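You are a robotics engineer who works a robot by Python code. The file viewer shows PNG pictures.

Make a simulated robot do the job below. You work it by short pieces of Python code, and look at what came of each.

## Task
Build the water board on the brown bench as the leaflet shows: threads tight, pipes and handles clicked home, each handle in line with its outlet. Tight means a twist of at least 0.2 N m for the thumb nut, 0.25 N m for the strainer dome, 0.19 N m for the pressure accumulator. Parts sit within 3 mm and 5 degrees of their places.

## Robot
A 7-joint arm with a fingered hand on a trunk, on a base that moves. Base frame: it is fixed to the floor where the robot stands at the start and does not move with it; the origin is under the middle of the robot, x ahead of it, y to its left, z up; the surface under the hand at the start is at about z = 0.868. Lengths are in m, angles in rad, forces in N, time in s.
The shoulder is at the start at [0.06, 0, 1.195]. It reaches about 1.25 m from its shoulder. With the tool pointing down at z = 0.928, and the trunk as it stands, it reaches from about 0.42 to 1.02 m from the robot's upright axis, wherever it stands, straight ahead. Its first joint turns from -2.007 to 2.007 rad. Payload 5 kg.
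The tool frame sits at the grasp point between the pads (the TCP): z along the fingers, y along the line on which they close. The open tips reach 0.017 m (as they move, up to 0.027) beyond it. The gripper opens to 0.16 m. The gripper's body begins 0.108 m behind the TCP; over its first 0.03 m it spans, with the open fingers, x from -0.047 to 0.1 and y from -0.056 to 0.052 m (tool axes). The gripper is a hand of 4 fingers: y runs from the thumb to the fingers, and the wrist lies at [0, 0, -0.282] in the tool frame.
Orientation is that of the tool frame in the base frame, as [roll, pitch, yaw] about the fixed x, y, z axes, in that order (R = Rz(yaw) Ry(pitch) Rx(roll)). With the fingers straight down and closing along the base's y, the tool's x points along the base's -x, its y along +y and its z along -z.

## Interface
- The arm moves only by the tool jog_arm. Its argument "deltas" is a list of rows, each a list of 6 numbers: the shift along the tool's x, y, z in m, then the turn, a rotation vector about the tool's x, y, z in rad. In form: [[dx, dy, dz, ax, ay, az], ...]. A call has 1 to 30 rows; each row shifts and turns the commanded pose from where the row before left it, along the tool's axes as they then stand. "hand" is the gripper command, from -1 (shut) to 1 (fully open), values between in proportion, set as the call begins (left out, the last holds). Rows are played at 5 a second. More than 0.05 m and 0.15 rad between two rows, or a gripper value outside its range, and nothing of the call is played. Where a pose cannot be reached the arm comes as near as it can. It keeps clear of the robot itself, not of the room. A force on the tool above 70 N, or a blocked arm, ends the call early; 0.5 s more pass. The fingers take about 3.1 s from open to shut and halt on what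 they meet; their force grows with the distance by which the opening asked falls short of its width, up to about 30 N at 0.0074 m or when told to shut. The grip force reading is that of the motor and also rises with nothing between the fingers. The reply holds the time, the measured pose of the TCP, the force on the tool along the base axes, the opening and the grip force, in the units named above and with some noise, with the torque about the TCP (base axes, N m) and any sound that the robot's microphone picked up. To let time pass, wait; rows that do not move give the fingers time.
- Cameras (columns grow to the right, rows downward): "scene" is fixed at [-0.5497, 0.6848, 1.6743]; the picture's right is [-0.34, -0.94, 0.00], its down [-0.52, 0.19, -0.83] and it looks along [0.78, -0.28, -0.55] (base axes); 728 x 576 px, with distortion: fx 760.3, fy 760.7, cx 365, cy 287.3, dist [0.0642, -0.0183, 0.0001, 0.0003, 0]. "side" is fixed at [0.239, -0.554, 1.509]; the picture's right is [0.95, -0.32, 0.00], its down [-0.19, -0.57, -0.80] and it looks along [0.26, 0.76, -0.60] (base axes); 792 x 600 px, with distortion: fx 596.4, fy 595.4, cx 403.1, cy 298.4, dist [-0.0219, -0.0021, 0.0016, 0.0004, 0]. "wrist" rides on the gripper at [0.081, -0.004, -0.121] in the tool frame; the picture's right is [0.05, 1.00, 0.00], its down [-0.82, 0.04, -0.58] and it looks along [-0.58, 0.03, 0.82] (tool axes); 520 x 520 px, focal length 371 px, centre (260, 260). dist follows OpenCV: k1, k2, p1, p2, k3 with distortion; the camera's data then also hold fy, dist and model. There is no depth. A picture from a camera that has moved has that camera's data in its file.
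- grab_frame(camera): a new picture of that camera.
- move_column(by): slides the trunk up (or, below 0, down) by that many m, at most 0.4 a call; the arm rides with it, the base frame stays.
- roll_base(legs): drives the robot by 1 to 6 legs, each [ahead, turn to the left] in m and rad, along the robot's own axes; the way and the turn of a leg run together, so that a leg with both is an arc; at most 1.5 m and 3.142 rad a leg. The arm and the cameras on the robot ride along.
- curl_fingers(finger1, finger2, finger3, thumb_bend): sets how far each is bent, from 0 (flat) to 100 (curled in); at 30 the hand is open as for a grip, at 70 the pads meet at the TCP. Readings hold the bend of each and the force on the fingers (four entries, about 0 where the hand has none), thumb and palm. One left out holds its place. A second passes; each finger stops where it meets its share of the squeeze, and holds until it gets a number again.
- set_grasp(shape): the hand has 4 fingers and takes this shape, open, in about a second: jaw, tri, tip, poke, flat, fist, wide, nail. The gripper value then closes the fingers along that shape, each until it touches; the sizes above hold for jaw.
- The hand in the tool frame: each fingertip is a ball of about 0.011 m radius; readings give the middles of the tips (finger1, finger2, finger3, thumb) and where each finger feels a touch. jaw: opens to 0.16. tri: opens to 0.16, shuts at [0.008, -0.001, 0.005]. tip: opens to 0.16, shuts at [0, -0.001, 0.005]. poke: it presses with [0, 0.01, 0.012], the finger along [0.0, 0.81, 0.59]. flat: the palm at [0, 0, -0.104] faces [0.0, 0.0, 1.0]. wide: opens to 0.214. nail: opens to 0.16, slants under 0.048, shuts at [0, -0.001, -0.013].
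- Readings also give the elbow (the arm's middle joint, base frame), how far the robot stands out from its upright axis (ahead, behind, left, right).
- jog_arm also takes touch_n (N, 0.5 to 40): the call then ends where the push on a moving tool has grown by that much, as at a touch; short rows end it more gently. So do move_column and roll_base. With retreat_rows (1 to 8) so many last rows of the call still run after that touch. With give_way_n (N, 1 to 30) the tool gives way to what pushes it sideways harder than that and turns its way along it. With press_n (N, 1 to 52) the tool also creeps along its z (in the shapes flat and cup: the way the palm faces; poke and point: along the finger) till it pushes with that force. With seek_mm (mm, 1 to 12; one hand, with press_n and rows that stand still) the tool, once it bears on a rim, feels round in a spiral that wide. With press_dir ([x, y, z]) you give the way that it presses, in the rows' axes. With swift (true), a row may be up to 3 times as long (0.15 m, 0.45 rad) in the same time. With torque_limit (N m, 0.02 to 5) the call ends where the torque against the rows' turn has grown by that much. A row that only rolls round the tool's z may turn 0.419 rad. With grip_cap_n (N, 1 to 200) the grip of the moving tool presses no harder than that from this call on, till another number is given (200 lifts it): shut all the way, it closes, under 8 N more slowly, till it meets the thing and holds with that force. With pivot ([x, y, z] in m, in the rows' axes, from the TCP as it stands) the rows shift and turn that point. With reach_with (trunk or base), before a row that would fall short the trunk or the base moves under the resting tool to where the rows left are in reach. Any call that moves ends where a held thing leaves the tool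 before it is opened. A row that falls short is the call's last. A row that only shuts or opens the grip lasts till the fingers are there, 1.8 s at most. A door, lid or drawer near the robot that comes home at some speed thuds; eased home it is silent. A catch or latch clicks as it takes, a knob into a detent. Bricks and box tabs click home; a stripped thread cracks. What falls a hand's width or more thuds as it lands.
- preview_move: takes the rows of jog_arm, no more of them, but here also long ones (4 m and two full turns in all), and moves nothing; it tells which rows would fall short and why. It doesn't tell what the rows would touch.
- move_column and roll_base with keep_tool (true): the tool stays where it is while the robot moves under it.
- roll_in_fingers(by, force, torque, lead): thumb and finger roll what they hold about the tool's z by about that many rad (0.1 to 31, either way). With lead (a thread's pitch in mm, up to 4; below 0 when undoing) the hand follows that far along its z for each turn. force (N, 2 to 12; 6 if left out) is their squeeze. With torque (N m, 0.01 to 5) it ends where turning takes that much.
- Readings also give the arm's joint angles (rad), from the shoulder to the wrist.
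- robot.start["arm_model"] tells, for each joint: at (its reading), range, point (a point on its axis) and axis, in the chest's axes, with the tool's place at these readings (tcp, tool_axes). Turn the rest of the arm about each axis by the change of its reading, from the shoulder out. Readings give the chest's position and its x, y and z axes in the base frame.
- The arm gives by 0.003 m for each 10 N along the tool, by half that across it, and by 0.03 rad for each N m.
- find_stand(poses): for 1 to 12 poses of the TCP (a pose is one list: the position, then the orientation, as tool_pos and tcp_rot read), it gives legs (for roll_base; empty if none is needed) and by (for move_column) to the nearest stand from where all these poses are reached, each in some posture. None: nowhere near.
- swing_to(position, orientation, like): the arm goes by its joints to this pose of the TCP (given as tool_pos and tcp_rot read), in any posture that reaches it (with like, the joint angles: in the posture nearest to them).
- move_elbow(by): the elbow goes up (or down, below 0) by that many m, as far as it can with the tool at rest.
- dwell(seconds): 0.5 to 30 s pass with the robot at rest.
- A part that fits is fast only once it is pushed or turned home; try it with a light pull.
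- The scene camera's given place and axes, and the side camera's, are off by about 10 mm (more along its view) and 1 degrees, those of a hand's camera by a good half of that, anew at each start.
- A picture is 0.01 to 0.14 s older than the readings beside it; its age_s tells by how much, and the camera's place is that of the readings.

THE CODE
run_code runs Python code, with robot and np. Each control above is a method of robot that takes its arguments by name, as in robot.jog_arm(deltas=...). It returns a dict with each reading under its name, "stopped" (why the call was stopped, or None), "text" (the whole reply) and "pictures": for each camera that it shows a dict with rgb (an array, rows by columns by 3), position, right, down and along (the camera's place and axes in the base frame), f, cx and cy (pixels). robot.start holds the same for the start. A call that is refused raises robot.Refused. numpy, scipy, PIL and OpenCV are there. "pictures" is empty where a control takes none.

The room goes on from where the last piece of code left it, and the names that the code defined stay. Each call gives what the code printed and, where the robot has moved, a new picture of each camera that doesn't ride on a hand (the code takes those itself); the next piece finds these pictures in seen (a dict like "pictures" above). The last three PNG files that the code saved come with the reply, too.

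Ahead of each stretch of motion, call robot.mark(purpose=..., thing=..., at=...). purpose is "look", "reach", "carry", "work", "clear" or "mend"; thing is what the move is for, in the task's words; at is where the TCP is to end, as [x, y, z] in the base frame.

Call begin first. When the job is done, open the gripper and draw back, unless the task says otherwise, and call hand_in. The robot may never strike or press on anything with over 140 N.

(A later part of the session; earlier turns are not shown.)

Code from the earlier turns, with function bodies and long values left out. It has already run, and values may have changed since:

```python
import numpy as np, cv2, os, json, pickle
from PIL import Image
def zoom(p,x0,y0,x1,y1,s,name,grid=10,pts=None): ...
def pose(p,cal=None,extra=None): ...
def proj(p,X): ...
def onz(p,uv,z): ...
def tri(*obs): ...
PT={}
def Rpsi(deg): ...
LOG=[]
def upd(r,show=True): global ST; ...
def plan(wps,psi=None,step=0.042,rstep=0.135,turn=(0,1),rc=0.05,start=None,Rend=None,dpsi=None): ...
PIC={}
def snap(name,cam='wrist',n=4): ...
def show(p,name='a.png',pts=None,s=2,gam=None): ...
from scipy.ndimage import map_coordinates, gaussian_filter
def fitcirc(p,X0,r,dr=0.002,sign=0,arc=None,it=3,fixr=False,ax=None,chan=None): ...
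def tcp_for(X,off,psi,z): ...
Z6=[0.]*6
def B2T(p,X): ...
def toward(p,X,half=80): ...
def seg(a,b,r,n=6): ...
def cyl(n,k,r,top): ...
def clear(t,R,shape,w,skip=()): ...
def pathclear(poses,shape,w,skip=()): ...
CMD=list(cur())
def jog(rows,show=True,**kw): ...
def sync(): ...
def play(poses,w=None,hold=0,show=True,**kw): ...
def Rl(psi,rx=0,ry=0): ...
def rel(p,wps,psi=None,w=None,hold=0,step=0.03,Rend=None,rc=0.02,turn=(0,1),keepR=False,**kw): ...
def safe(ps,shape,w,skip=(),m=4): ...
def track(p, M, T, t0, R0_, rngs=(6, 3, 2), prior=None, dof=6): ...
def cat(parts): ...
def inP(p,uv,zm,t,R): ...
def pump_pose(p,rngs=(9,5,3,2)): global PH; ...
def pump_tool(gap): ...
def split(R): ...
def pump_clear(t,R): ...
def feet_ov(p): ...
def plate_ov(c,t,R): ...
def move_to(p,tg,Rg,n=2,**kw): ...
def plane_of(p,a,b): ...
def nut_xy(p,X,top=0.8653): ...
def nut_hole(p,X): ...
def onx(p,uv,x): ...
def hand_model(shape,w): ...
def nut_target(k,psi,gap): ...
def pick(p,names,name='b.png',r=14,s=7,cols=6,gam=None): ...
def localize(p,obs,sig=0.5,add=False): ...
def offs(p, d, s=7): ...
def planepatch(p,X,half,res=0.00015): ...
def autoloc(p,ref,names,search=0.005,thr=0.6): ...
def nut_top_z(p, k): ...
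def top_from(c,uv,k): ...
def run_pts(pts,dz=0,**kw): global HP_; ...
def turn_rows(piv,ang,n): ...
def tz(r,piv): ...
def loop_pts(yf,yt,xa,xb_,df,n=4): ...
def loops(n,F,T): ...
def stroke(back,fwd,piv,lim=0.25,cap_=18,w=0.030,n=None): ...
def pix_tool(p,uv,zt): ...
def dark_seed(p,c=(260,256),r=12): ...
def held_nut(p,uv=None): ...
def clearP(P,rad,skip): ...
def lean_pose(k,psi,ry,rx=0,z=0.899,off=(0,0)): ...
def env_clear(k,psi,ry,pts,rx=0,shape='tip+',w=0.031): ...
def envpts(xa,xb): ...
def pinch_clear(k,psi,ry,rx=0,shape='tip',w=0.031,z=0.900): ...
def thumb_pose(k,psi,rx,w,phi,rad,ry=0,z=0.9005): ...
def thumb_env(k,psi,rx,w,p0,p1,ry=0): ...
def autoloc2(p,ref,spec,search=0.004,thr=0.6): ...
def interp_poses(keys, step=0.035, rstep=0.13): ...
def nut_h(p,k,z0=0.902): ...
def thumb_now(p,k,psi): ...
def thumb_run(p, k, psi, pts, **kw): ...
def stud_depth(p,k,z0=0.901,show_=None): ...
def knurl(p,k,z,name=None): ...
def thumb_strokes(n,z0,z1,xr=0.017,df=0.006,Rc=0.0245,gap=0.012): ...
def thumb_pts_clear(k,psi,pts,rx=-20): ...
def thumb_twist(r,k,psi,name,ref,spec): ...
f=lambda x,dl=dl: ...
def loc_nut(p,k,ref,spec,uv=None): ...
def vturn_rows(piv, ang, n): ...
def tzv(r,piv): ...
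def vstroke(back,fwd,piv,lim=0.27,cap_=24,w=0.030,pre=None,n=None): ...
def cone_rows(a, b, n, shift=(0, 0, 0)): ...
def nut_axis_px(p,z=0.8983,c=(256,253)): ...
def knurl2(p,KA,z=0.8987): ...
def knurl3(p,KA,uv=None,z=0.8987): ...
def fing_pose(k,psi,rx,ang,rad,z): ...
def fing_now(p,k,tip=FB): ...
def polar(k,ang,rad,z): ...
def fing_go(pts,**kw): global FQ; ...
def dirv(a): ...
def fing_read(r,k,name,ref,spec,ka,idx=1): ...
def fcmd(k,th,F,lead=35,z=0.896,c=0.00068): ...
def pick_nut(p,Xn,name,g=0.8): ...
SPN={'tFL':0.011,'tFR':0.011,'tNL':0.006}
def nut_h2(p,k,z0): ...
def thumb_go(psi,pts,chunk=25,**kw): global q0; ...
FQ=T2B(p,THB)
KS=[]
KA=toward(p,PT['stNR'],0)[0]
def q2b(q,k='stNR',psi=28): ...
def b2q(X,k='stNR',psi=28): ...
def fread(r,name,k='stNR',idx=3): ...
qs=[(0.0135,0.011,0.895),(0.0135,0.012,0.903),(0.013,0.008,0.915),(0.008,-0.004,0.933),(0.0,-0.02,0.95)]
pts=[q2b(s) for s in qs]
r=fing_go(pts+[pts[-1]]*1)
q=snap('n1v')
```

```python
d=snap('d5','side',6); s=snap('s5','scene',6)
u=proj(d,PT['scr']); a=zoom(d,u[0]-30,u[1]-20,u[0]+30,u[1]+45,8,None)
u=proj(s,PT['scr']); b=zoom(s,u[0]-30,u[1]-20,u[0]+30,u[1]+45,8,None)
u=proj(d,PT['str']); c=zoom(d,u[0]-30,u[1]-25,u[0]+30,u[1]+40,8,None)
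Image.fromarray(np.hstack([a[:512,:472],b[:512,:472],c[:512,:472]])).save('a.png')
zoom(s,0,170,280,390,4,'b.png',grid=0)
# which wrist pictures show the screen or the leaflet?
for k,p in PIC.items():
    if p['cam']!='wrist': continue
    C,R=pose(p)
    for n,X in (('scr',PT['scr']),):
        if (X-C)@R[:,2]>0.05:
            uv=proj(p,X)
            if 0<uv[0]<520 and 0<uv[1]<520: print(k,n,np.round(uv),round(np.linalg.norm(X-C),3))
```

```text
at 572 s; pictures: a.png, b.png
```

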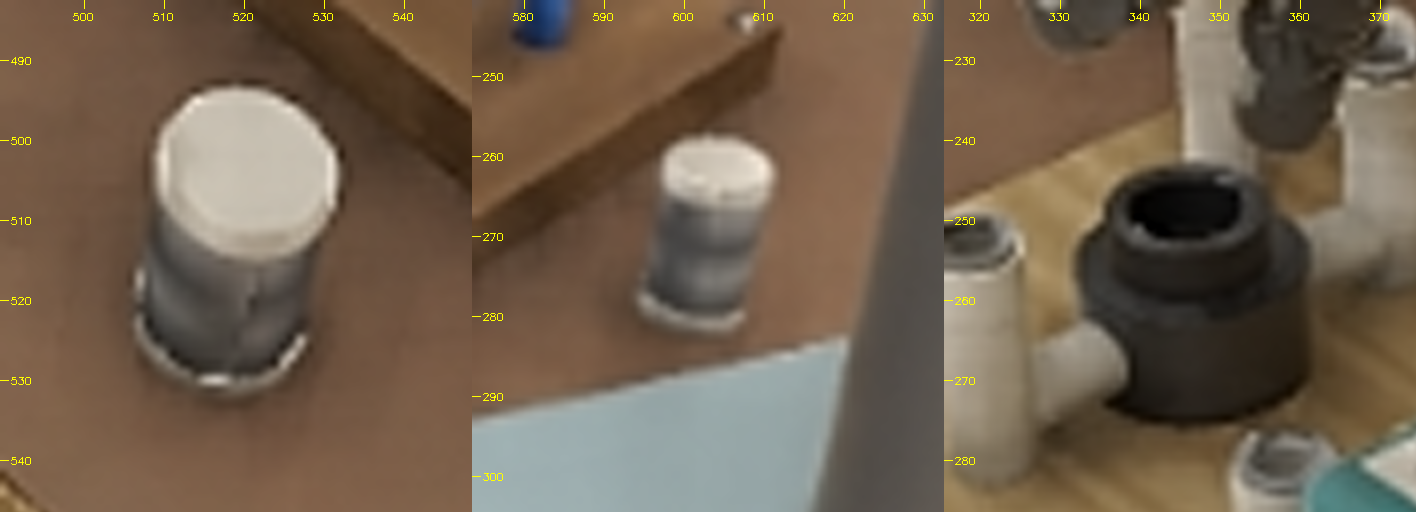

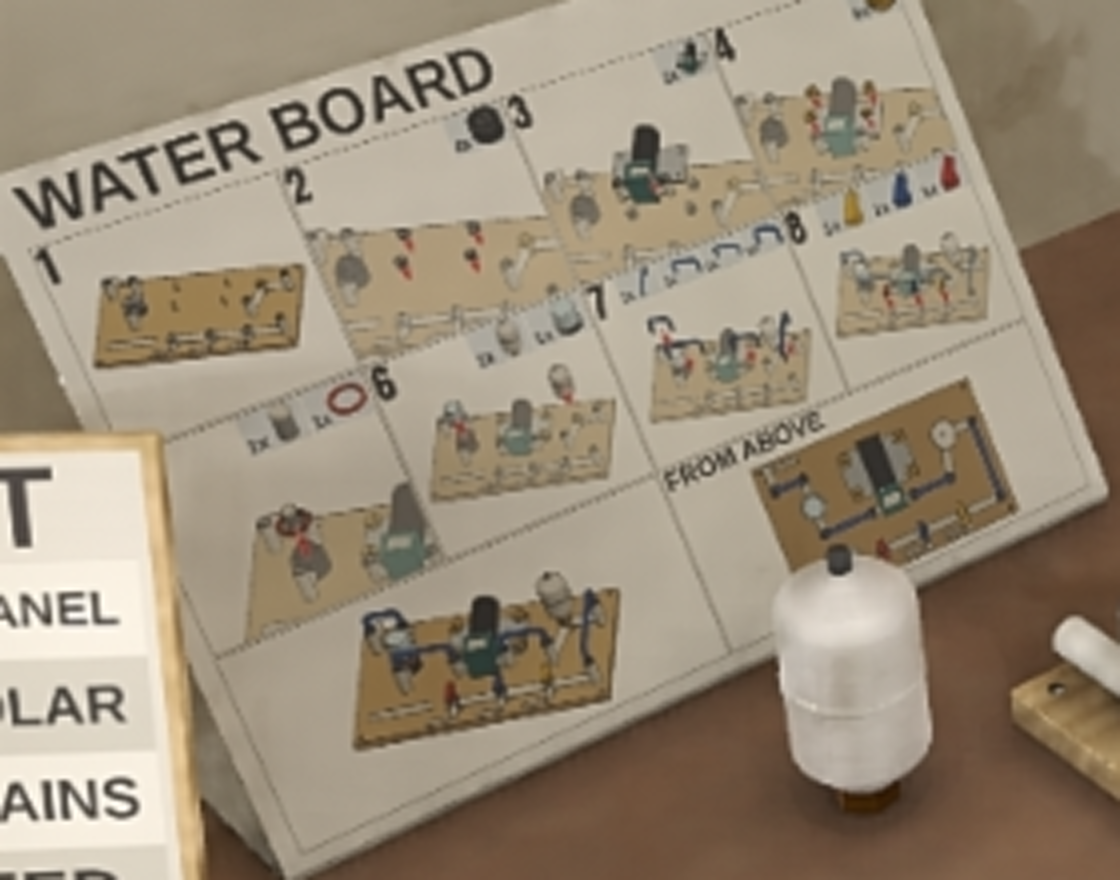

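```python
prev=None
for l in LOG:
    if l.get('shape')!=prev: print(l['time'],l.get('shape')); prev=l.get('shape')
for l in LOG:
    if l.get('shape')=='nail': print(l['time'],l['gripper_width'],l['fingertips'],l['tool_pos'],l['wrist_force'],l.get('touch'))
ims=[]
for k in ('n3e','n1g','n1v','n3a','n3b','n3d'):
    p=PIC[k]; C,R=pose(p); uv=proj(p,PT['ring']); print(k,np.round(uv),np.linalg.norm(C-PT['ring']).round(3))
    if 40<uv[0]<480 and 30<uv[1]<490:
        im=zoom(p,uv[0]-55,uv[1]-45,uv[0]+55,uv[1]+45,6,None); z=np.zeros((540,660,3),np.uint8); z[:im.shape[0],:im.shape[1]]=im[:540,:660]; ims.append(z)
while len(ims)<4: ims.append(ims[0]*0)
Image.fromarray(np.vstack([np.hstack(ims[:2]),np.hstack(ims[2:4])])).save('a.png')
```

```text
0.9 nail
19.1 tip
81.0 jaw
103.5 tip
0.9 0.1602 [[0.0291, 0.1185, -0.0085], [-0.0005, 0.0897, 0.0071], [-0.0301, 0.1183, -0.0087], [0.0002, -0.0934, 0.0042]] [0.6348, -0.0063, 1.1951] [0.6, 0.2, 0.1] None
3.4 0.0433 [[0.0304, 0.1249, -0.0152], [0.0002, 0.0269, -0.0124], [-0.0295, 0.1253, -0.0146], [-0.0003, -0.0335, -0.0143]] [0.7527, -0.0376, 0.9594] [0.4, 1.2, 0.0] None
4.0 0.0359 [[0.0304, 0.1249, -0.0152], [0.0002, 0.0269, -0.0124], [-0.0295, 0.1253, -0.0146], [0.0005, -0.0342, -0.0142]] [0.7527, -0.0376, 0.9595] [-0.9, 0.0, -0.5] None
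5.5 0.0317 [[0.0304, 0.1249, -0.0152], [0.0002, 0.0269, -0.0124], [-0.0295, 0.1253, -0.0146], [0.0002, -0.03, -0.0136]] [0.7584, -0.0396, 0.8545] [0.4, -0.1, 0.8] None
6.7 0.0317 [[0.0304, 0.1249, -0.0152], [0.0002, 0.0269, -0.0124], [-0.0295, 0.1253, -0.0146], [0.0002, -0.03, -0.0136]] [0.7586, -0.0396, 0.8507] [-0.4, -0.4, 0.6] None
9.3 0.0163 [[0.0297, 0.1104, -0.004], [-0.0004, 0.0167, -0.0119], [-0.0289, 0.1095, -0.0035], [-0.0002, -0.0224, -0.0138]] [0.7583, -0.0362, 0.852] [0.2, 1.6, 6.6] [[0.0298, 0.1105, 0.0051], [-0.0001, 0.0092, -0.0118], [-0.0309, 0.1096, 0.005], [-0.0003, -0.0118, -0.0126]]
11.1 0.0166 [[0.03, 0.1001, 0.0017], [-0.0004, 0.0167, -0.0119], [-0.0296, 0.1023, 0.0014], [-0.0002, -0.0224, -0.0138]] [0.7584, -0.0381, 0.9445] [-0.5, -0.8, -0.6] [None, [-0.0004, 0.0091, -0.012], None, [0.0002, -0.0125, -0.0117]]
13.3 0.0166 [[0.03, 0.1001, 0.0017], [-0.0004, 0.0167, -0.0119], [-0.0296, 0.1023, 0.0014], [-0.0002, -0.0224, -0.0138]] [0.5791, 0.177, 0.9082] [0.0, -0.5, 0.4] [None, [-0.0001, 0.0086, -0.0116], None, [-0.0004, -0.0122, -0.0111]]
13.9 0.0166 [[0.03, 0.1001, 0.0017], [-0.0004, 0.0167, -0.0119], [-0.0296, 0.1023, 0.0014], [-0.0002, -0.0224, -0.0138]] [0.5795, 0.1786, 0.8996] [-0.5, -0.8, -0.4] [None, [0.0002, 0.0096, -0.0115], None, [0.0, -0.0113, -0.012]]
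15.3 0.0166 [[0.03, 0.1001, 0.0017], [-0.0004, 0.0167, -0.0119], [-0.0296, 0.1023, 0.0014], [-0.0002, -0.0224, -0.0138]] [0.5794, 0.1782, 0.8836] [-0.1, -0.8, 0.8] [None, [0.0, 0.0082, -0.0121], None, [-0.0005, -0.0115, -0.0121]]
16.9 0.0338 [[0.03, 0.1233, -0.0125], [0.0003, 0.0271, -0.0118], [-0.03, 0.1249, -0.0139], [0.0008, -0.0306, -0.0143]] [0.5792, 0.178, 0.8836] [-0.3, -0.3, 0.1] None
18.2 0.0339 [[0.0303, 0.1216, -0.0131], [0.0003, 0.0271, -0.0118], [-0.03, 0.1249, -0.0139], [0.0008, -0.0306, -0.0143]] [0.6003, 0.199, 0.9684] [0.6, -0.2, 1.1] None
n3e [353. 366.] 0.285
n1g [186. 394.] 0.33
n1v [166. 362.] 0.351
n3a [ 76. 384.] 0.285
n3b [ 62. 421.] 0.268
n3d [358. 357.] 0.289
at 572 s; pictures: a.png
```

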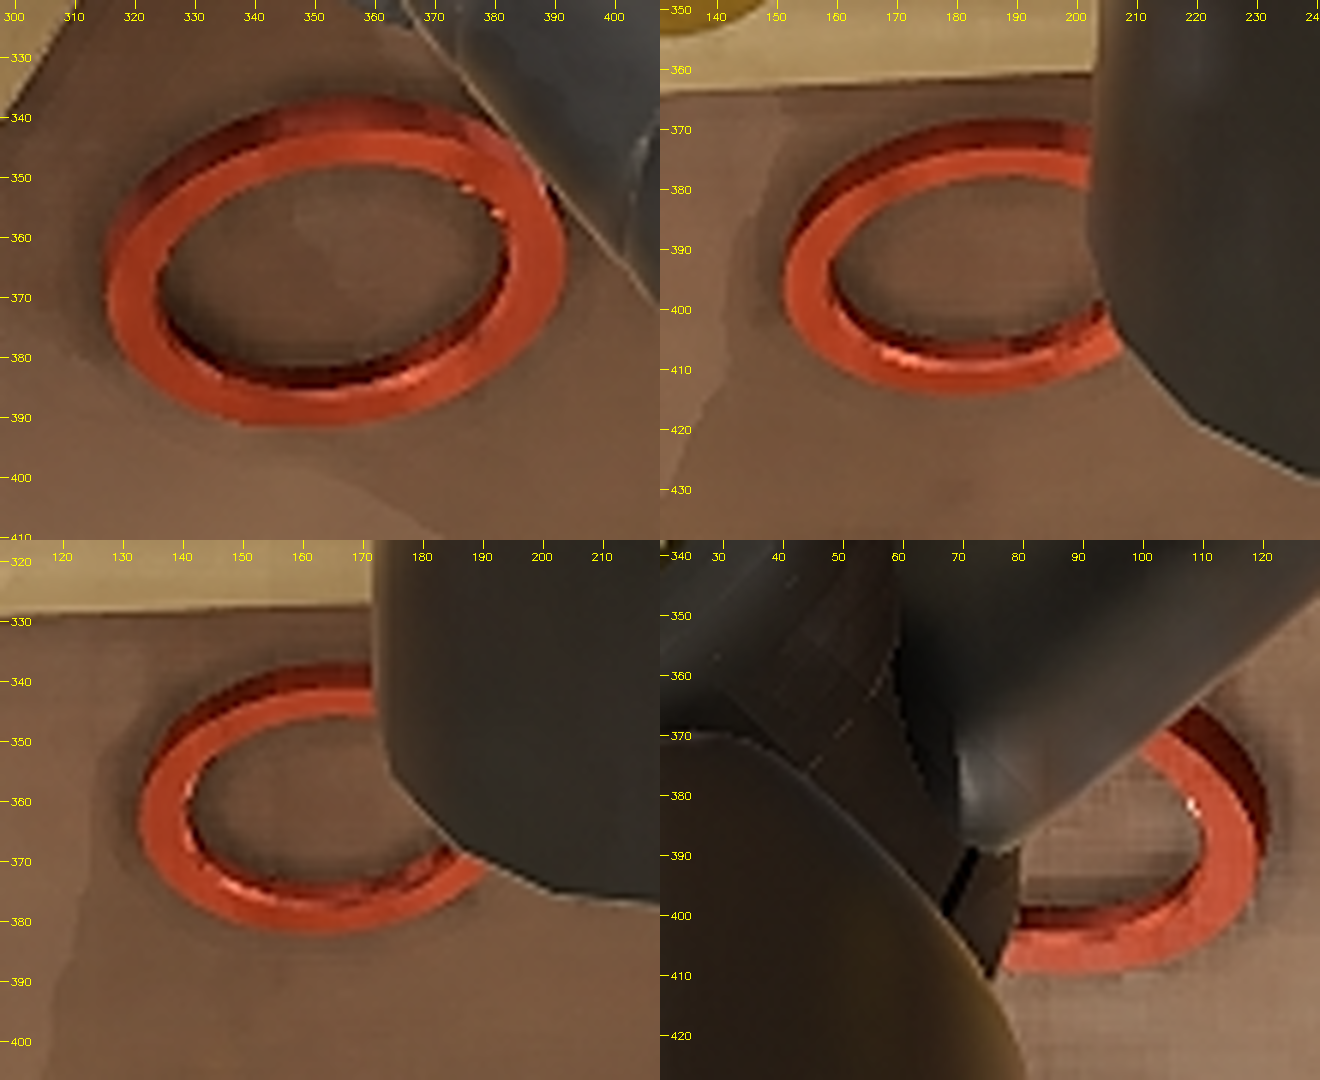

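```python
p=PIC['n3e']
red=(1,-0.7,-0.3)
for z in (0.854,0.855,0.856):
    X0=np.r_[onz(p,(353.5,366.5),z)]
    a=toward(p,X0,0)[0]
    Xi,ri,res,E=fitcirc(p,X0,0.0205,dr=0.002,sign=1,it=3)
    Xo,ro,res2,E2=fitcirc(p,Xi,0.027,dr=0.002,chan=(-1,0.7,0.3),it=3,arc=(a+90,a+270))
    print(z,np.round(Xi,4),round(ri,4),np.round(Xo,4),round(ro,4))
# wall height on the near side
Xc=Xi; a=toward(p,Xc,0)[0]
zz=np.linspace(0.846,0.860,57); prof=np.zeros((57,3))
for da in range(-30,31,5):
    P=np.r_[Xc[:2],0]+0.0268*dirv(a+da)+zz[:,None]*[0,0,1]; uv=proj(p,P)
    prof+=np.stack([map_coordinates(p['rgb'][...,c].astype(float),[uv[:,1],uv[:,0]],order=1) for c in range(3)],-1)/13
for z,v in list(zip(zz,prof))[::2]: print(round(z,4),np.round(v))
Image.fromarray(np.hstack([zoom(PIC[k],130,180,400,420,3,None,grid=0) for k in ('f4b','f4c')])).save('a.png')
Image.fromarray(np.hstack([zoom(PIC[k],130,180,400,420,3,None,grid=0) for k in ('n4b','n4c')])).save('b.png')
ims=[]
for k in ('n2d','n2e','n2p','n1v'):
    p=PIC[k]; uv=proj(p,PT['str']); print(k,np.round(uv))
    im=zoom(p,uv[0]-80,uv[1]-90,uv[0]+80,uv[1]+60,4,None); z=np.zeros((600,640,3),np.uint8); z[:im.shape[0],:im.shape[1]]=im[:600,:640]; ims.append((255*(z/255.)**0.6).astype(np.uint8))
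Image.fromarray(np.vstack([np.hstack(ims[:2]),np.hstack(ims[2:4])])).save('c.png')
```

```text
0.854 [0.6736 0.2511 0.854 ] 0.0207 [0.6746 0.2509 0.854 ] 0.0276
0.855 [0.6724 0.2517 0.855 ] 0.0206 [0.6734 0.2515 0.855 ] 0.0274
0.856 [0.6713 0.2523 0.856 ] 0.0204 [0.6723 0.2521 0.856 ] 0.0273
0.846 [96. 66. 46.]
0.8465 [94. 65. 46.]
0.847 [93. 64. 45.]
0.8475 [90. 63. 44.]
0.848 [88. 61. 42.]
0.8485 [86. 60. 41.]
0.849 [83. 57. 39.]
0.8495 [80. 56. 38.]
0.85 [79. 54. 37.]
0.8505 [78. 53. 37.]
0.851 [79. 52. 36.]
0.8515 [81. 51. 36.]
0.852 [82. 46. 31.]
0.8525 [81. 38. 24.]
0.853 [81. 31. 18.]
0.8535 [86. 30. 17.]
0.854 [91. 31. 18.]
0.8545 [95. 33. 20.]
0.855 [100.  35.  22.]
0.8555 [103.  36.  22.]
0.856 [106.  34.  19.]
0.8565 [109.  31.  15.]
0.857 [125.  39.  21.]
0.8575 [154.  59.  37.]
0.858 [166.  65.  40.]
0.8585 [167.  61.  34.]
0.859 [167.  59.  31.]
0.8595 [167.  58.  30.]
0.86 [167.  58.  31.]
n2d [298. 385.]
n2e [309. 405.]
n2p [268. 434.]
n1v [495. 230.]
at 572 s; pictures: a.png, b.png, c.png
```

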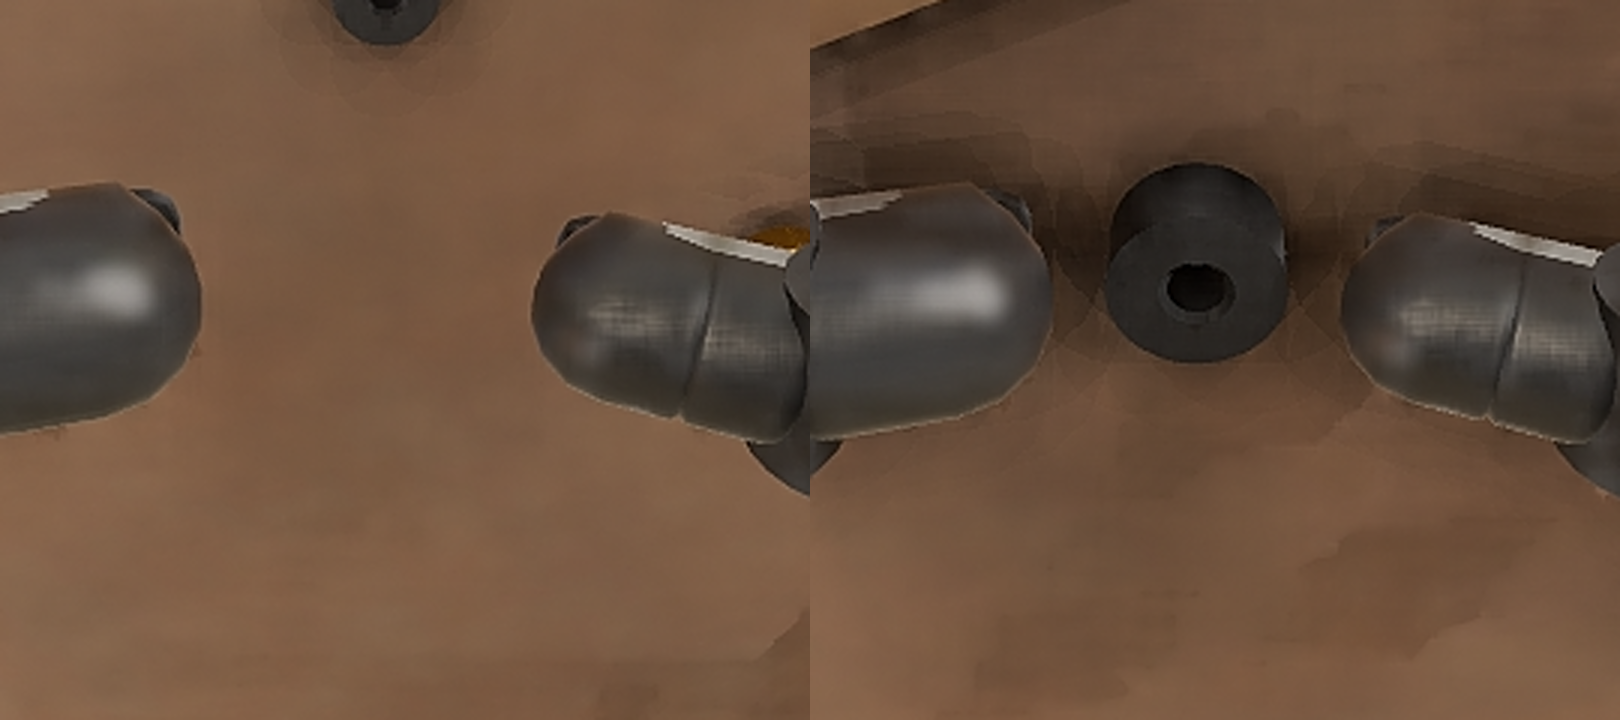

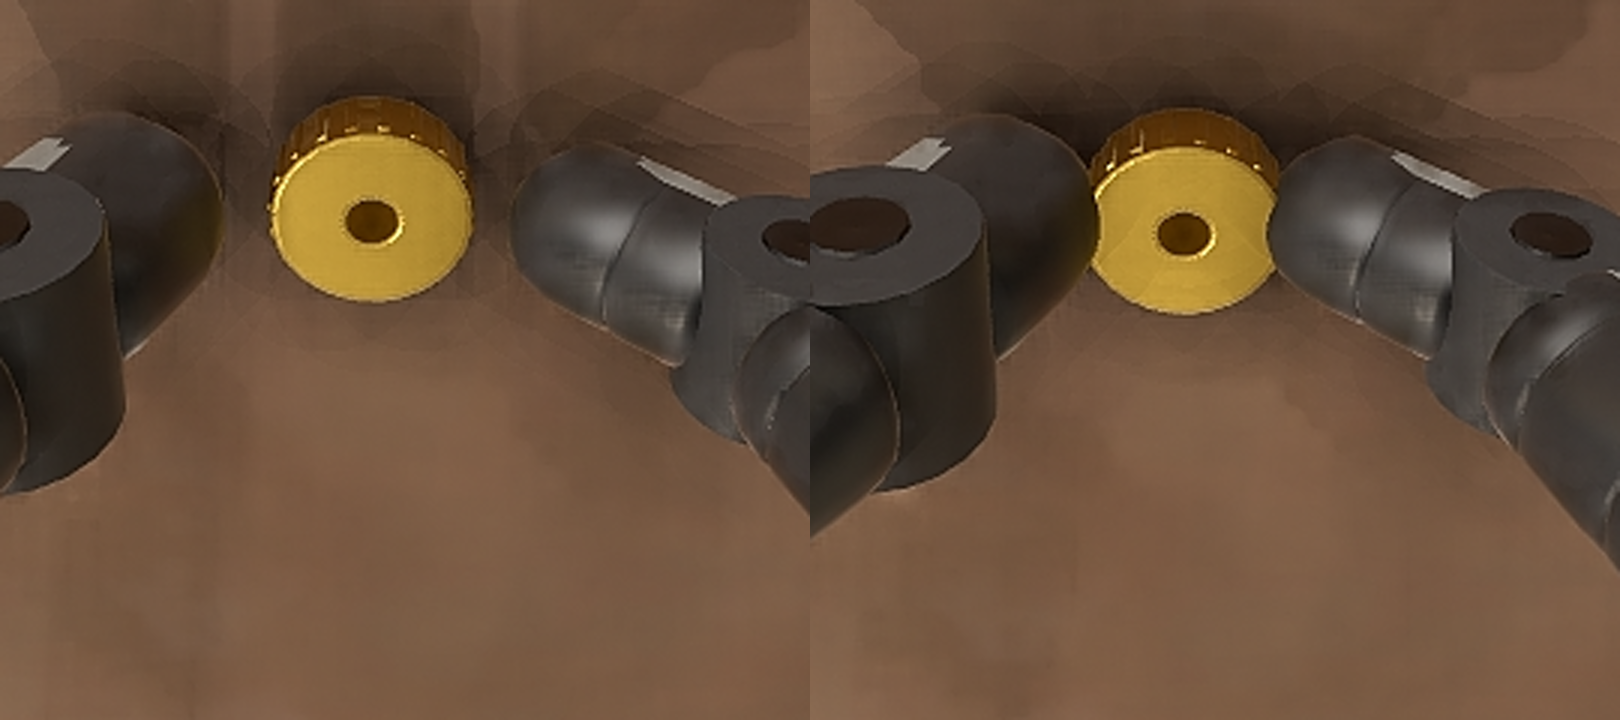

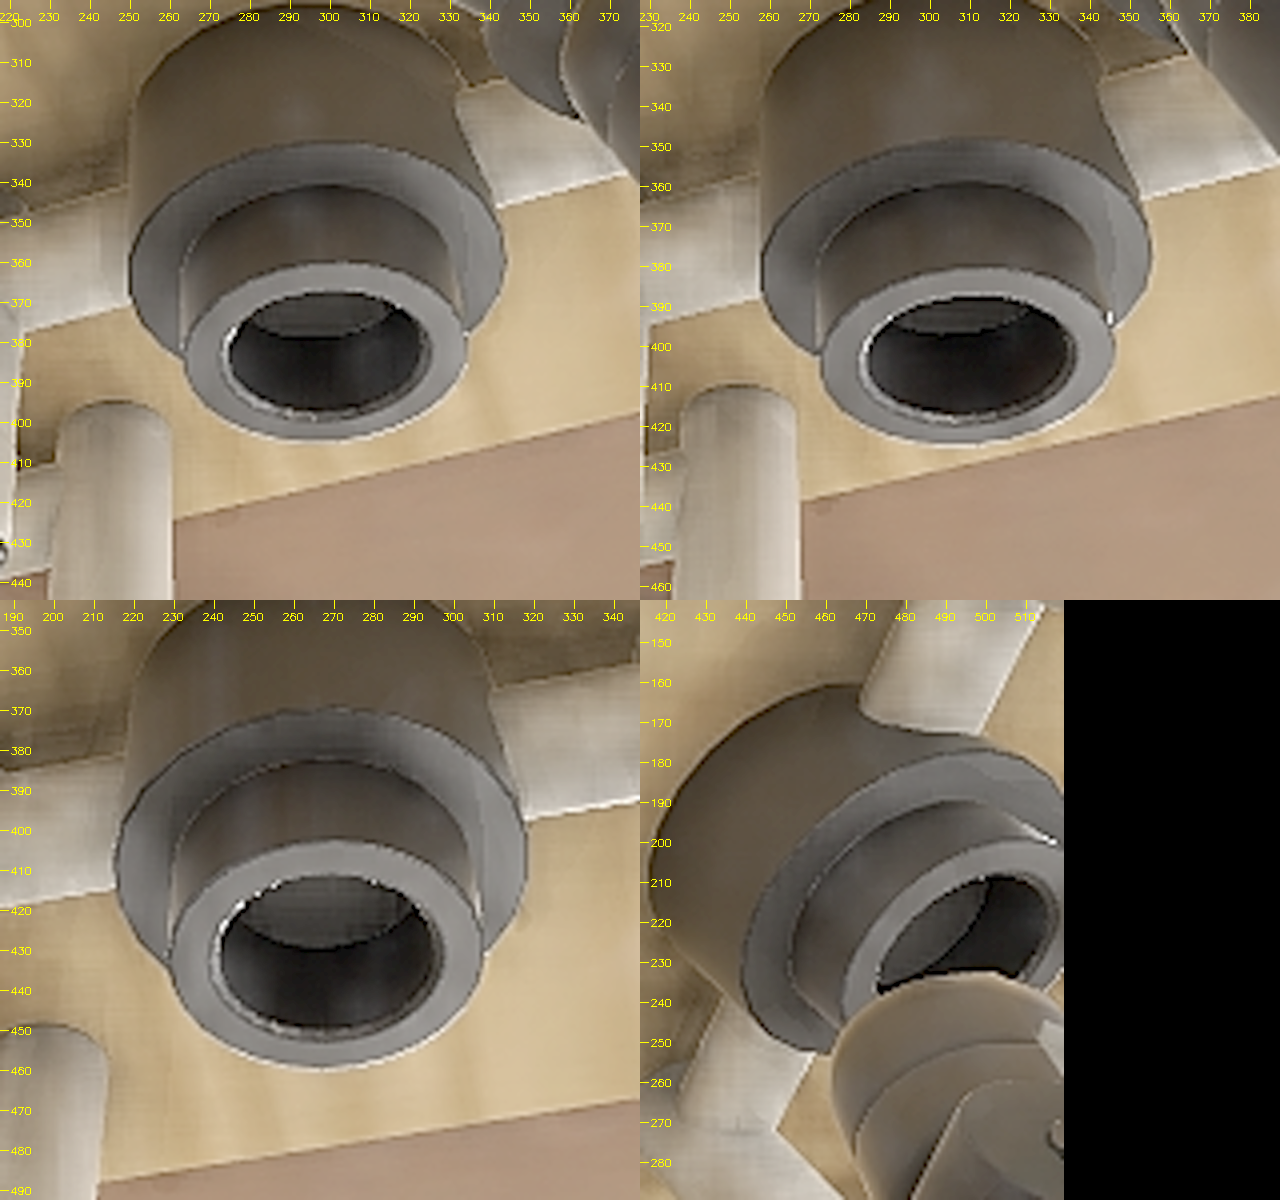

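```python
_hm2=hand_model
def hand_model(shape,w):
    if not shape.startswith('nail'): return _hm2(shape,w)
    S=[]; h=w*1000/2
    S+=seg((0,36,-100),(0,h*0.5+55,-58),13,5)+seg((0,h*0.5+55,-58),(0,h+38,-20),12.5,5)+seg((0,h+38,-20),(0,h+11,-12),11.5,4)
    S+=seg((0,-38,-100),(0,-h*0.5-60,-60),16,5)+seg((0,-h*0.5-60,-60),(0,-h-45,-24),15.5,5)+seg((0,-h-45,-24),(0,-h-13,-14),13.8,4)
    for x in (-30,30):
        S+=seg((x,36,-100),(x,125,-14),12.5,10)
        if shape=='nail': S+=seg((x,36,-100),(x,99,2),12.5,10)
    for x in (-25,25):
        for y in (-30,30): S+=seg((x,y,-128),(x,y,-160),28,2)
    S+=seg((0,0,-180),(0,0,-330),48)+seg((-58,0,-125),(-58,0,-160),16,2)+seg((50,0,-135),(90,-5,-138),22,3)
    return np.array(S)
PT['ring']=np.array([0.6735,0.2516,0.855])
for psi in (0,10,23.3,35,45):
    R=Rpsi(psi); t=np.r_[PT['ring'][:2],0.851]-R@[0,0.024,0]
    Rs=Rl(psi,8); ts=np.r_[PT['str'][:2],0.912]-Rpsi(psi)@[0,0.024,0]
    print(psi,clear(t,R,'nail',0.018,('ring',)),clear(ts,Rs,'nail',0.008,('neck','str')),clear(ts+[0,0,0.0],Rs,'nail',0.008,('neck','str','board')))
psi=23.3
tg=np.r_[PT['ring'][:2],0.893]-Rpsi(psi)@[0,0.020,0]
ps=plan([(0.53,0.215,0.992),(0.63,0.228,0.985),tg+[0,0,0.04],tg],psi,start=tuple(CMD))
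print(pathclear(ps,'tip+',0.16),pathclear(ps,'tip+',0.056),pathclear(ps,'nail+',0.056),len(ps))
safe(ps,'tip+',0.11)
robot.mark(purpose='reach',thing='O-ring',at=[float(x) for x in tg])
upd(robot.set_grasp(shape='nail'))
r=play(ps,w=0.056,hold=3)
print(r['fingertips'])
p=snap('r1'); show(p,'a.png')
```

```text
0 (10.4, 'board') (-15.3, 'sTank') (-15.3, 'sTank')
10 (22.9, 'board') (-11.0, 'sTank') (-11.0, 'sTank')
23.3 (13.3, 'board') (5.2, 'sTank') (5.2, 'sTank')
35 (-6.6, 'board') (15.7, 'board') (17.7, 'sTank')
45 (-15.5, 'board') (15.7, 'board') (19.9, 'sStrOut')
(34.2, 'board') (11.9, 'head') (25.9, 'head') 8
clearance (25.5, 'ring')
t 572.9 p [0.483  0.2099 0.9718] psi 28.0 z [-0.0751  0.1568 -0.9848] F [-0.8, 0.6, 0.3] T [0.0, 0.01, -0.02] w 0.16 g 0.1 stop: None
t 575.5 p [0.6799 0.2321 0.8937] psi 23.4 z [ 0.0025 -0.0007 -1.    ] F [0.9, 0.1, 1.5] T [0.0, -0.02, -0.01] w 0.0573 g 0.0 stop: None
   extra {'mean force': [0.13, 0.07, -0.48], "joints allow a turn about the tool's z of": [5.411, -2.269]}
   meas-cmd [-1.5 -1.1  0.7] [ 0.0016 -0.002  -0.0009]
   err mm [-1.5 -1.1  0.7] rows 8
[[0.0303, 0.1242, -0.0136], [0.0002, 0.0373, -0.0052], [-0.0302, 0.123, -0.0148], [-0.0001, -0.0411, -0.0041]]
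at 575 s; pictures: scene, side, a.png
```

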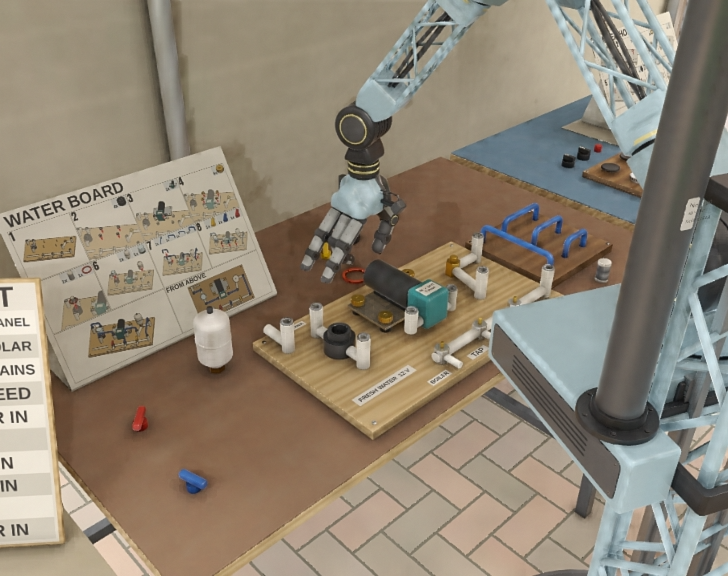

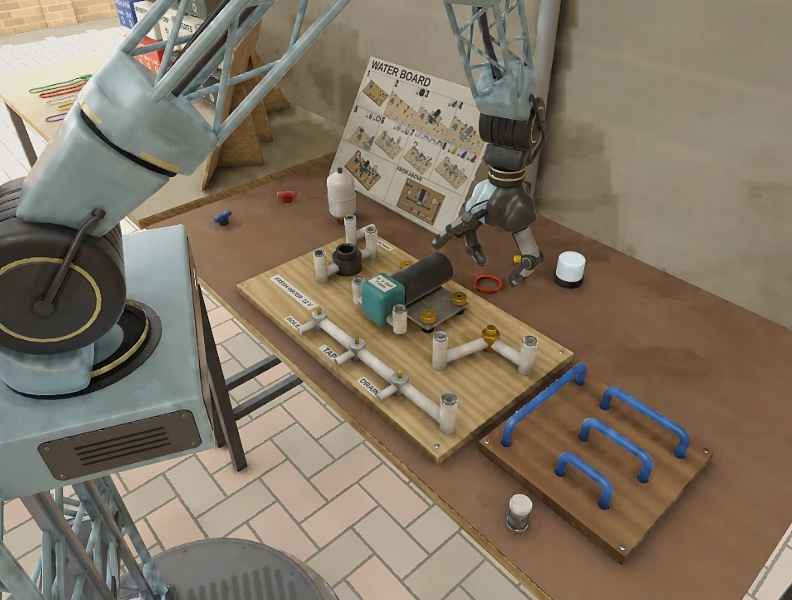

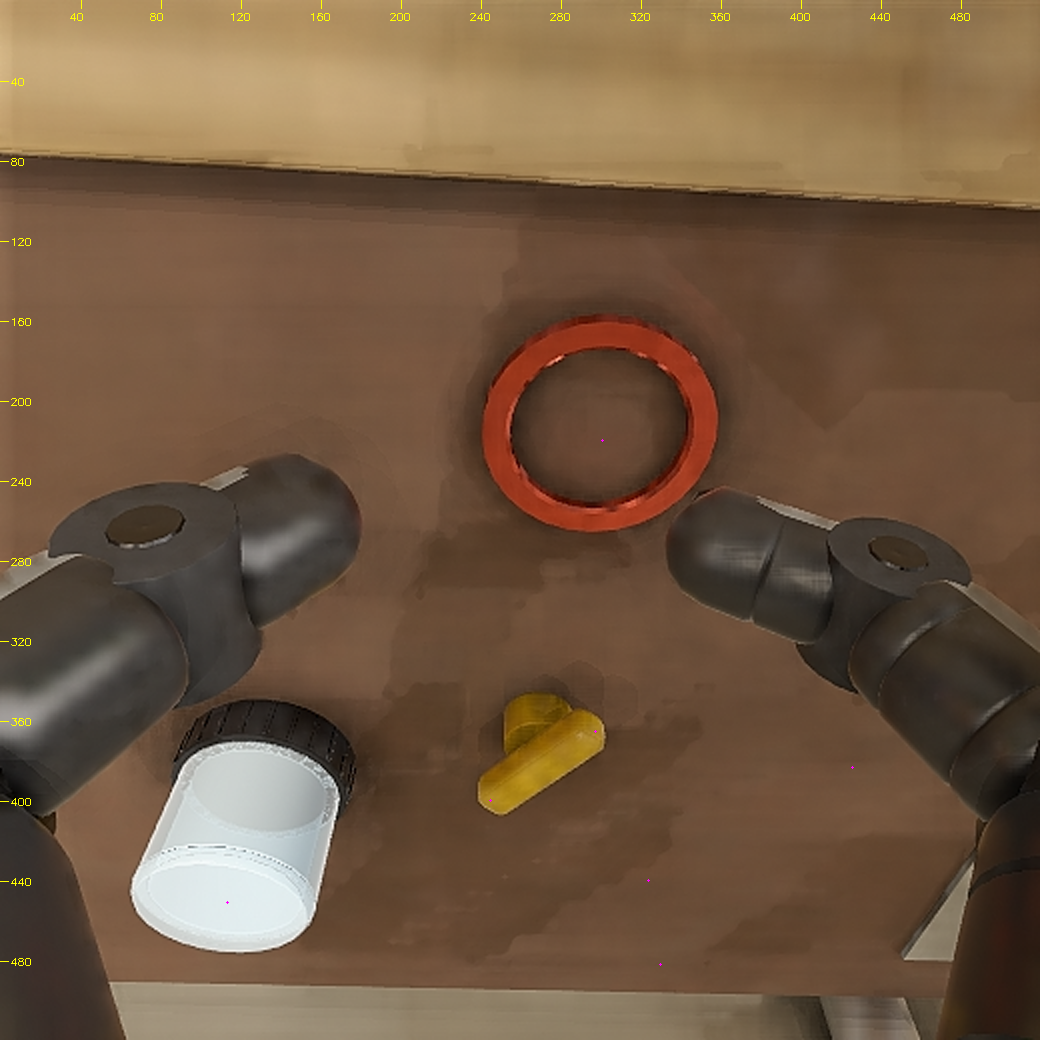

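```python
p=PIC['r1']
def ring_fit(p,uv,z=0.855):
    X0=onz(p,uv,z); a=toward(p,X0,0)[0]
    Xo,ro,res2,E2=fitcirc(p,X0,0.0275,dr=0.002,chan=(-1,0.7,0.3),it=4,arc=(a+60,a+300))
    Xi,ri,res,E=fitcirc(p,Xo,0.0207,dr=0.0015,chan=(1,-0.7,-0.3),it=3,arc=(a-80,a+80))
    return Xo,ro,Xi,ri,np.r_[E,E2]
Xo,ro,Xi,ri,E=ring_fit(p,(300,213))
print(np.round(Xo,4),ro,np.round(Xi,4),ri,np.round(B2T(p,Xo),4))
zoom(p,230,145,370,280,7,'a.png',pts=E)
print(np.round(tri((p,proj(p,Xo)),(PIC['n3e'],proj(PIC['n3e'],[0.6734,0.2515,0.855]))),4))
```

```text
[0.6731 0.2508 0.855 ] 0.02746663522833226 [0.6717 0.2498 0.855 ] 0.01956321743998339 [-0.0019  0.018   0.0393]
[0.6736 0.2511 0.8545]
at 575 s; pictures: a.png
```

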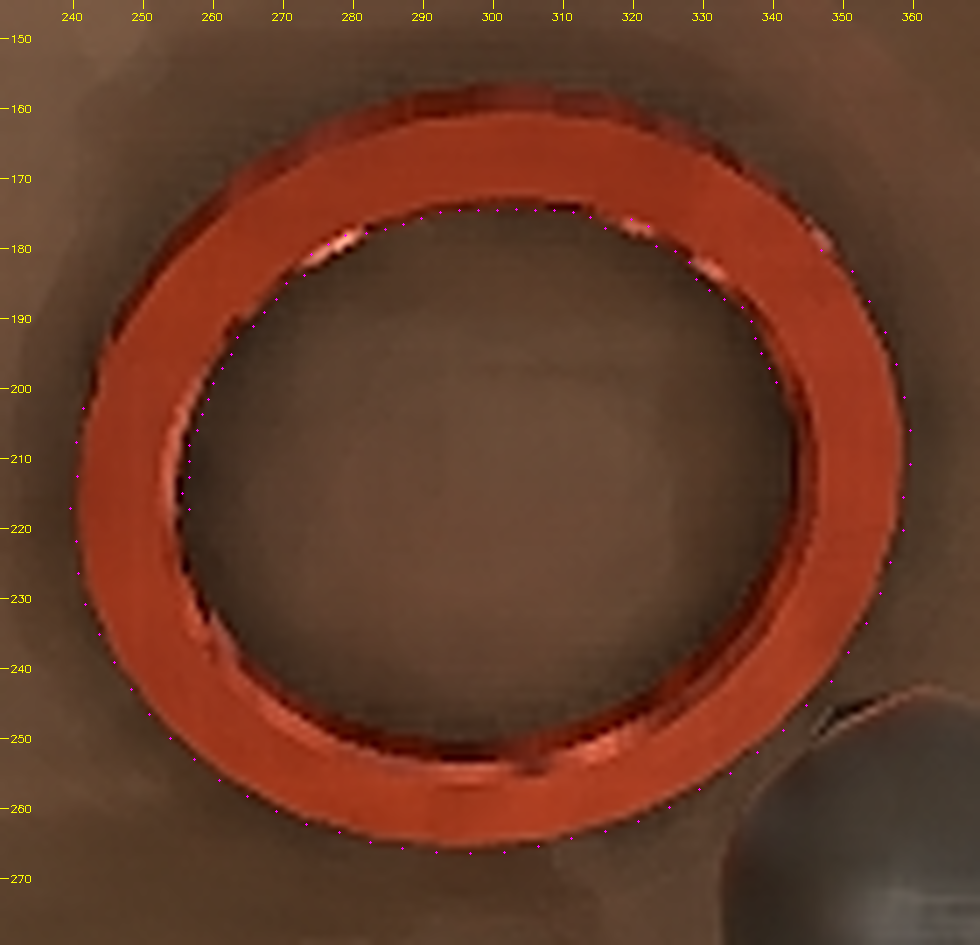

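```python
PT['ring']=np.array([0.6729,0.2507,0.855])
tg=tcp_for(PT['ring'],(0,-0.0007),23.3,0.8615)
robot.mark(purpose='reach',thing='O-ring',at=[float(x) for x in tg])
r=rel(p,[tg+[0.001,-0.002,0.012],tg],psi=23.3,w=0.051,hold=2,step=0.02)
print(r['fingertips'],r['gripper_width'])
p=snap('r2'); Xo,ro,Xi,ri,E=ring_fit(p,proj(p,PT['ring']))
print(np.round(Xo,4),ro,np.round(B2T(p,Xo),4))
zoom(p,60,100,460,400,3,'a.png',pts=E)
```

```text
t 576.8 p [0.6761 0.2502 0.8626] psi 23.4 z [ 0.0025 -0.0007 -1.    ] F [0.3, 0.4, 0.1] T [0.0, 0.01, 0.01] w 0.0514 g 0.0 stop: None
   extra {'mean force': [0.03, -0.1, 0.03], "joints allow a turn about the tool's z of": [5.411, -2.269]}
   meas-cmd [ 1.  -0.6  1.9] [ 0.0021 -0.0025 -0.0017]
   err mm [ 3.5 -1.1  1.1]
[[0.0298, 0.1237, -0.0143], [-0.0002, 0.0351, -0.0095], [-0.0303, 0.1245, -0.0146], [-0.0008, -0.0375, -0.0117]] 0.0514
[0.6726 0.2514 0.855 ] 0.027290281153743105 [0.0014 0.0008 0.0068]
at 577 s; pictures: scene, side, a.png
```

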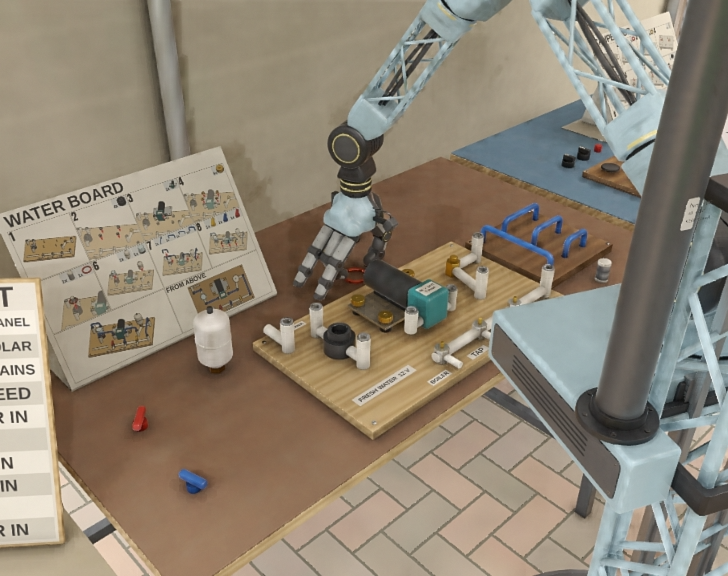

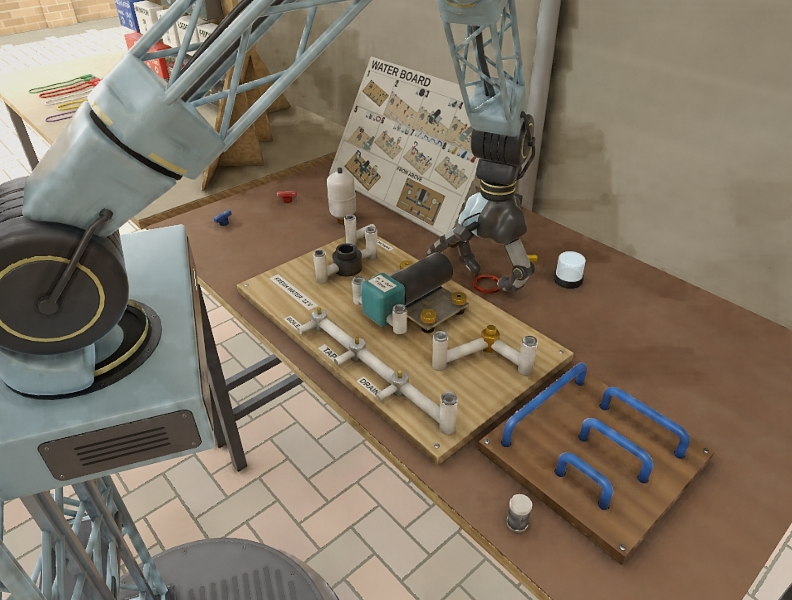

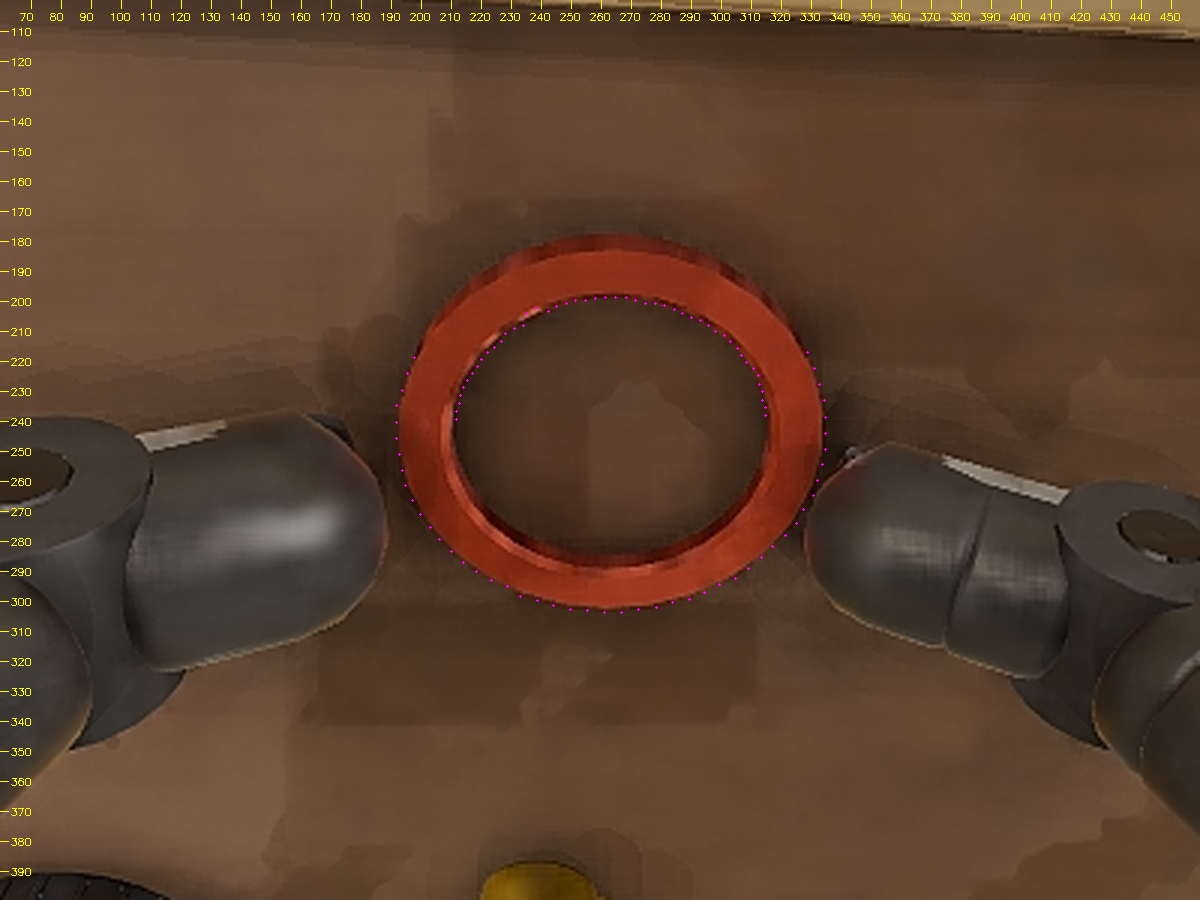

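```python
sync()
r=jog([[0.0010,0.0007,0.004,0,0,0]]+[[0,0,0.003,0,0,0]]*4,touch_n=3.5)
print(r['fingertips'],r.get('touch'))
r=jog([Z6]*4,hand=-1,grip_cap_n=6,press_n=4)
print(r['fingertips'],r.get('touch'),r['finger forces'])
p=snap('r3'); zoom(p,60,100,460,400,3,'a.png')
```

```text
t 578.1 p [0.6744 0.25   0.8515] psi 23.4 z [ 0.0025 -0.0007 -1.    ] F [-1.2, -0.2, 0.8] T [-0.03, 0.02, -0.04] w 0.0506 g 0.0 stop: stopped in row 4: the force on the tool changed by as much as was asked; the commanded pose now lies on the row's line, as far along as the tool got
   extra {'touch': [None, [0.0002, 0.0314, 0.0019], None, [0.0006, -0.0307, 0.002]], "joints allow a turn about the tool's z of": [5.411, -2.269], 'stopped in row 4': "the force on the tool changed by as much as was asked; the commanded pose now lies on the row's line, as far along as the tool got"}
   meas-cmd [-0.5 -0.4  4.9] [0. 0. 0.]
[[0.0306, 0.1245, -0.0143], [-0.0003, 0.036, -0.0101], [-0.0297, 0.1239, -0.0154], [0.0003, -0.0375, -0.0124]] [None, [0.0002, 0.0314, 0.0019], None, [0.0006, -0.0307, 0.002]]
t 580.5 p [0.6737 0.2512 0.8524] psi 23.4 z [-0.0055  0.0179 -0.9998] F [-1.0, 2.9, 6.3] T [0.72, 0.25, 0.01] w 0.0461 g 4.7 stop: None
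   extra {'mean force': [-0.7, 2.54, 5.98], 'touch': [[0.0305, 0.1104, 0.005], [0.0013, 0.026, -0.0026], [-0.03, 0.1106, 0.0049], [-0.0012, -0.0286, -0.0023]], "joints allow a turn about the tool's z of": [5.411, -2.269]}
   meas-cmd [-0.7  1.2  0.9] [-0.0202  0.      0.    ]
[[0.0301, 0.1097, -0.0032], [-0.0003, 0.0325, -0.0126], [-0.0296, 0.1102, -0.0039], [-0.0005, -0.0361, -0.0132]] [[0.0305, 0.1104, 0.005], [0.0013, 0.026, -0.0026], [-0.03, 0.1106, 0.0049], [-0.0012, -0.0286, -0.0023]] [3.4, 3.2, 3.0, 0.0, 3.4, 0.0]
at 580 s; pictures: scene, side, a.png
```

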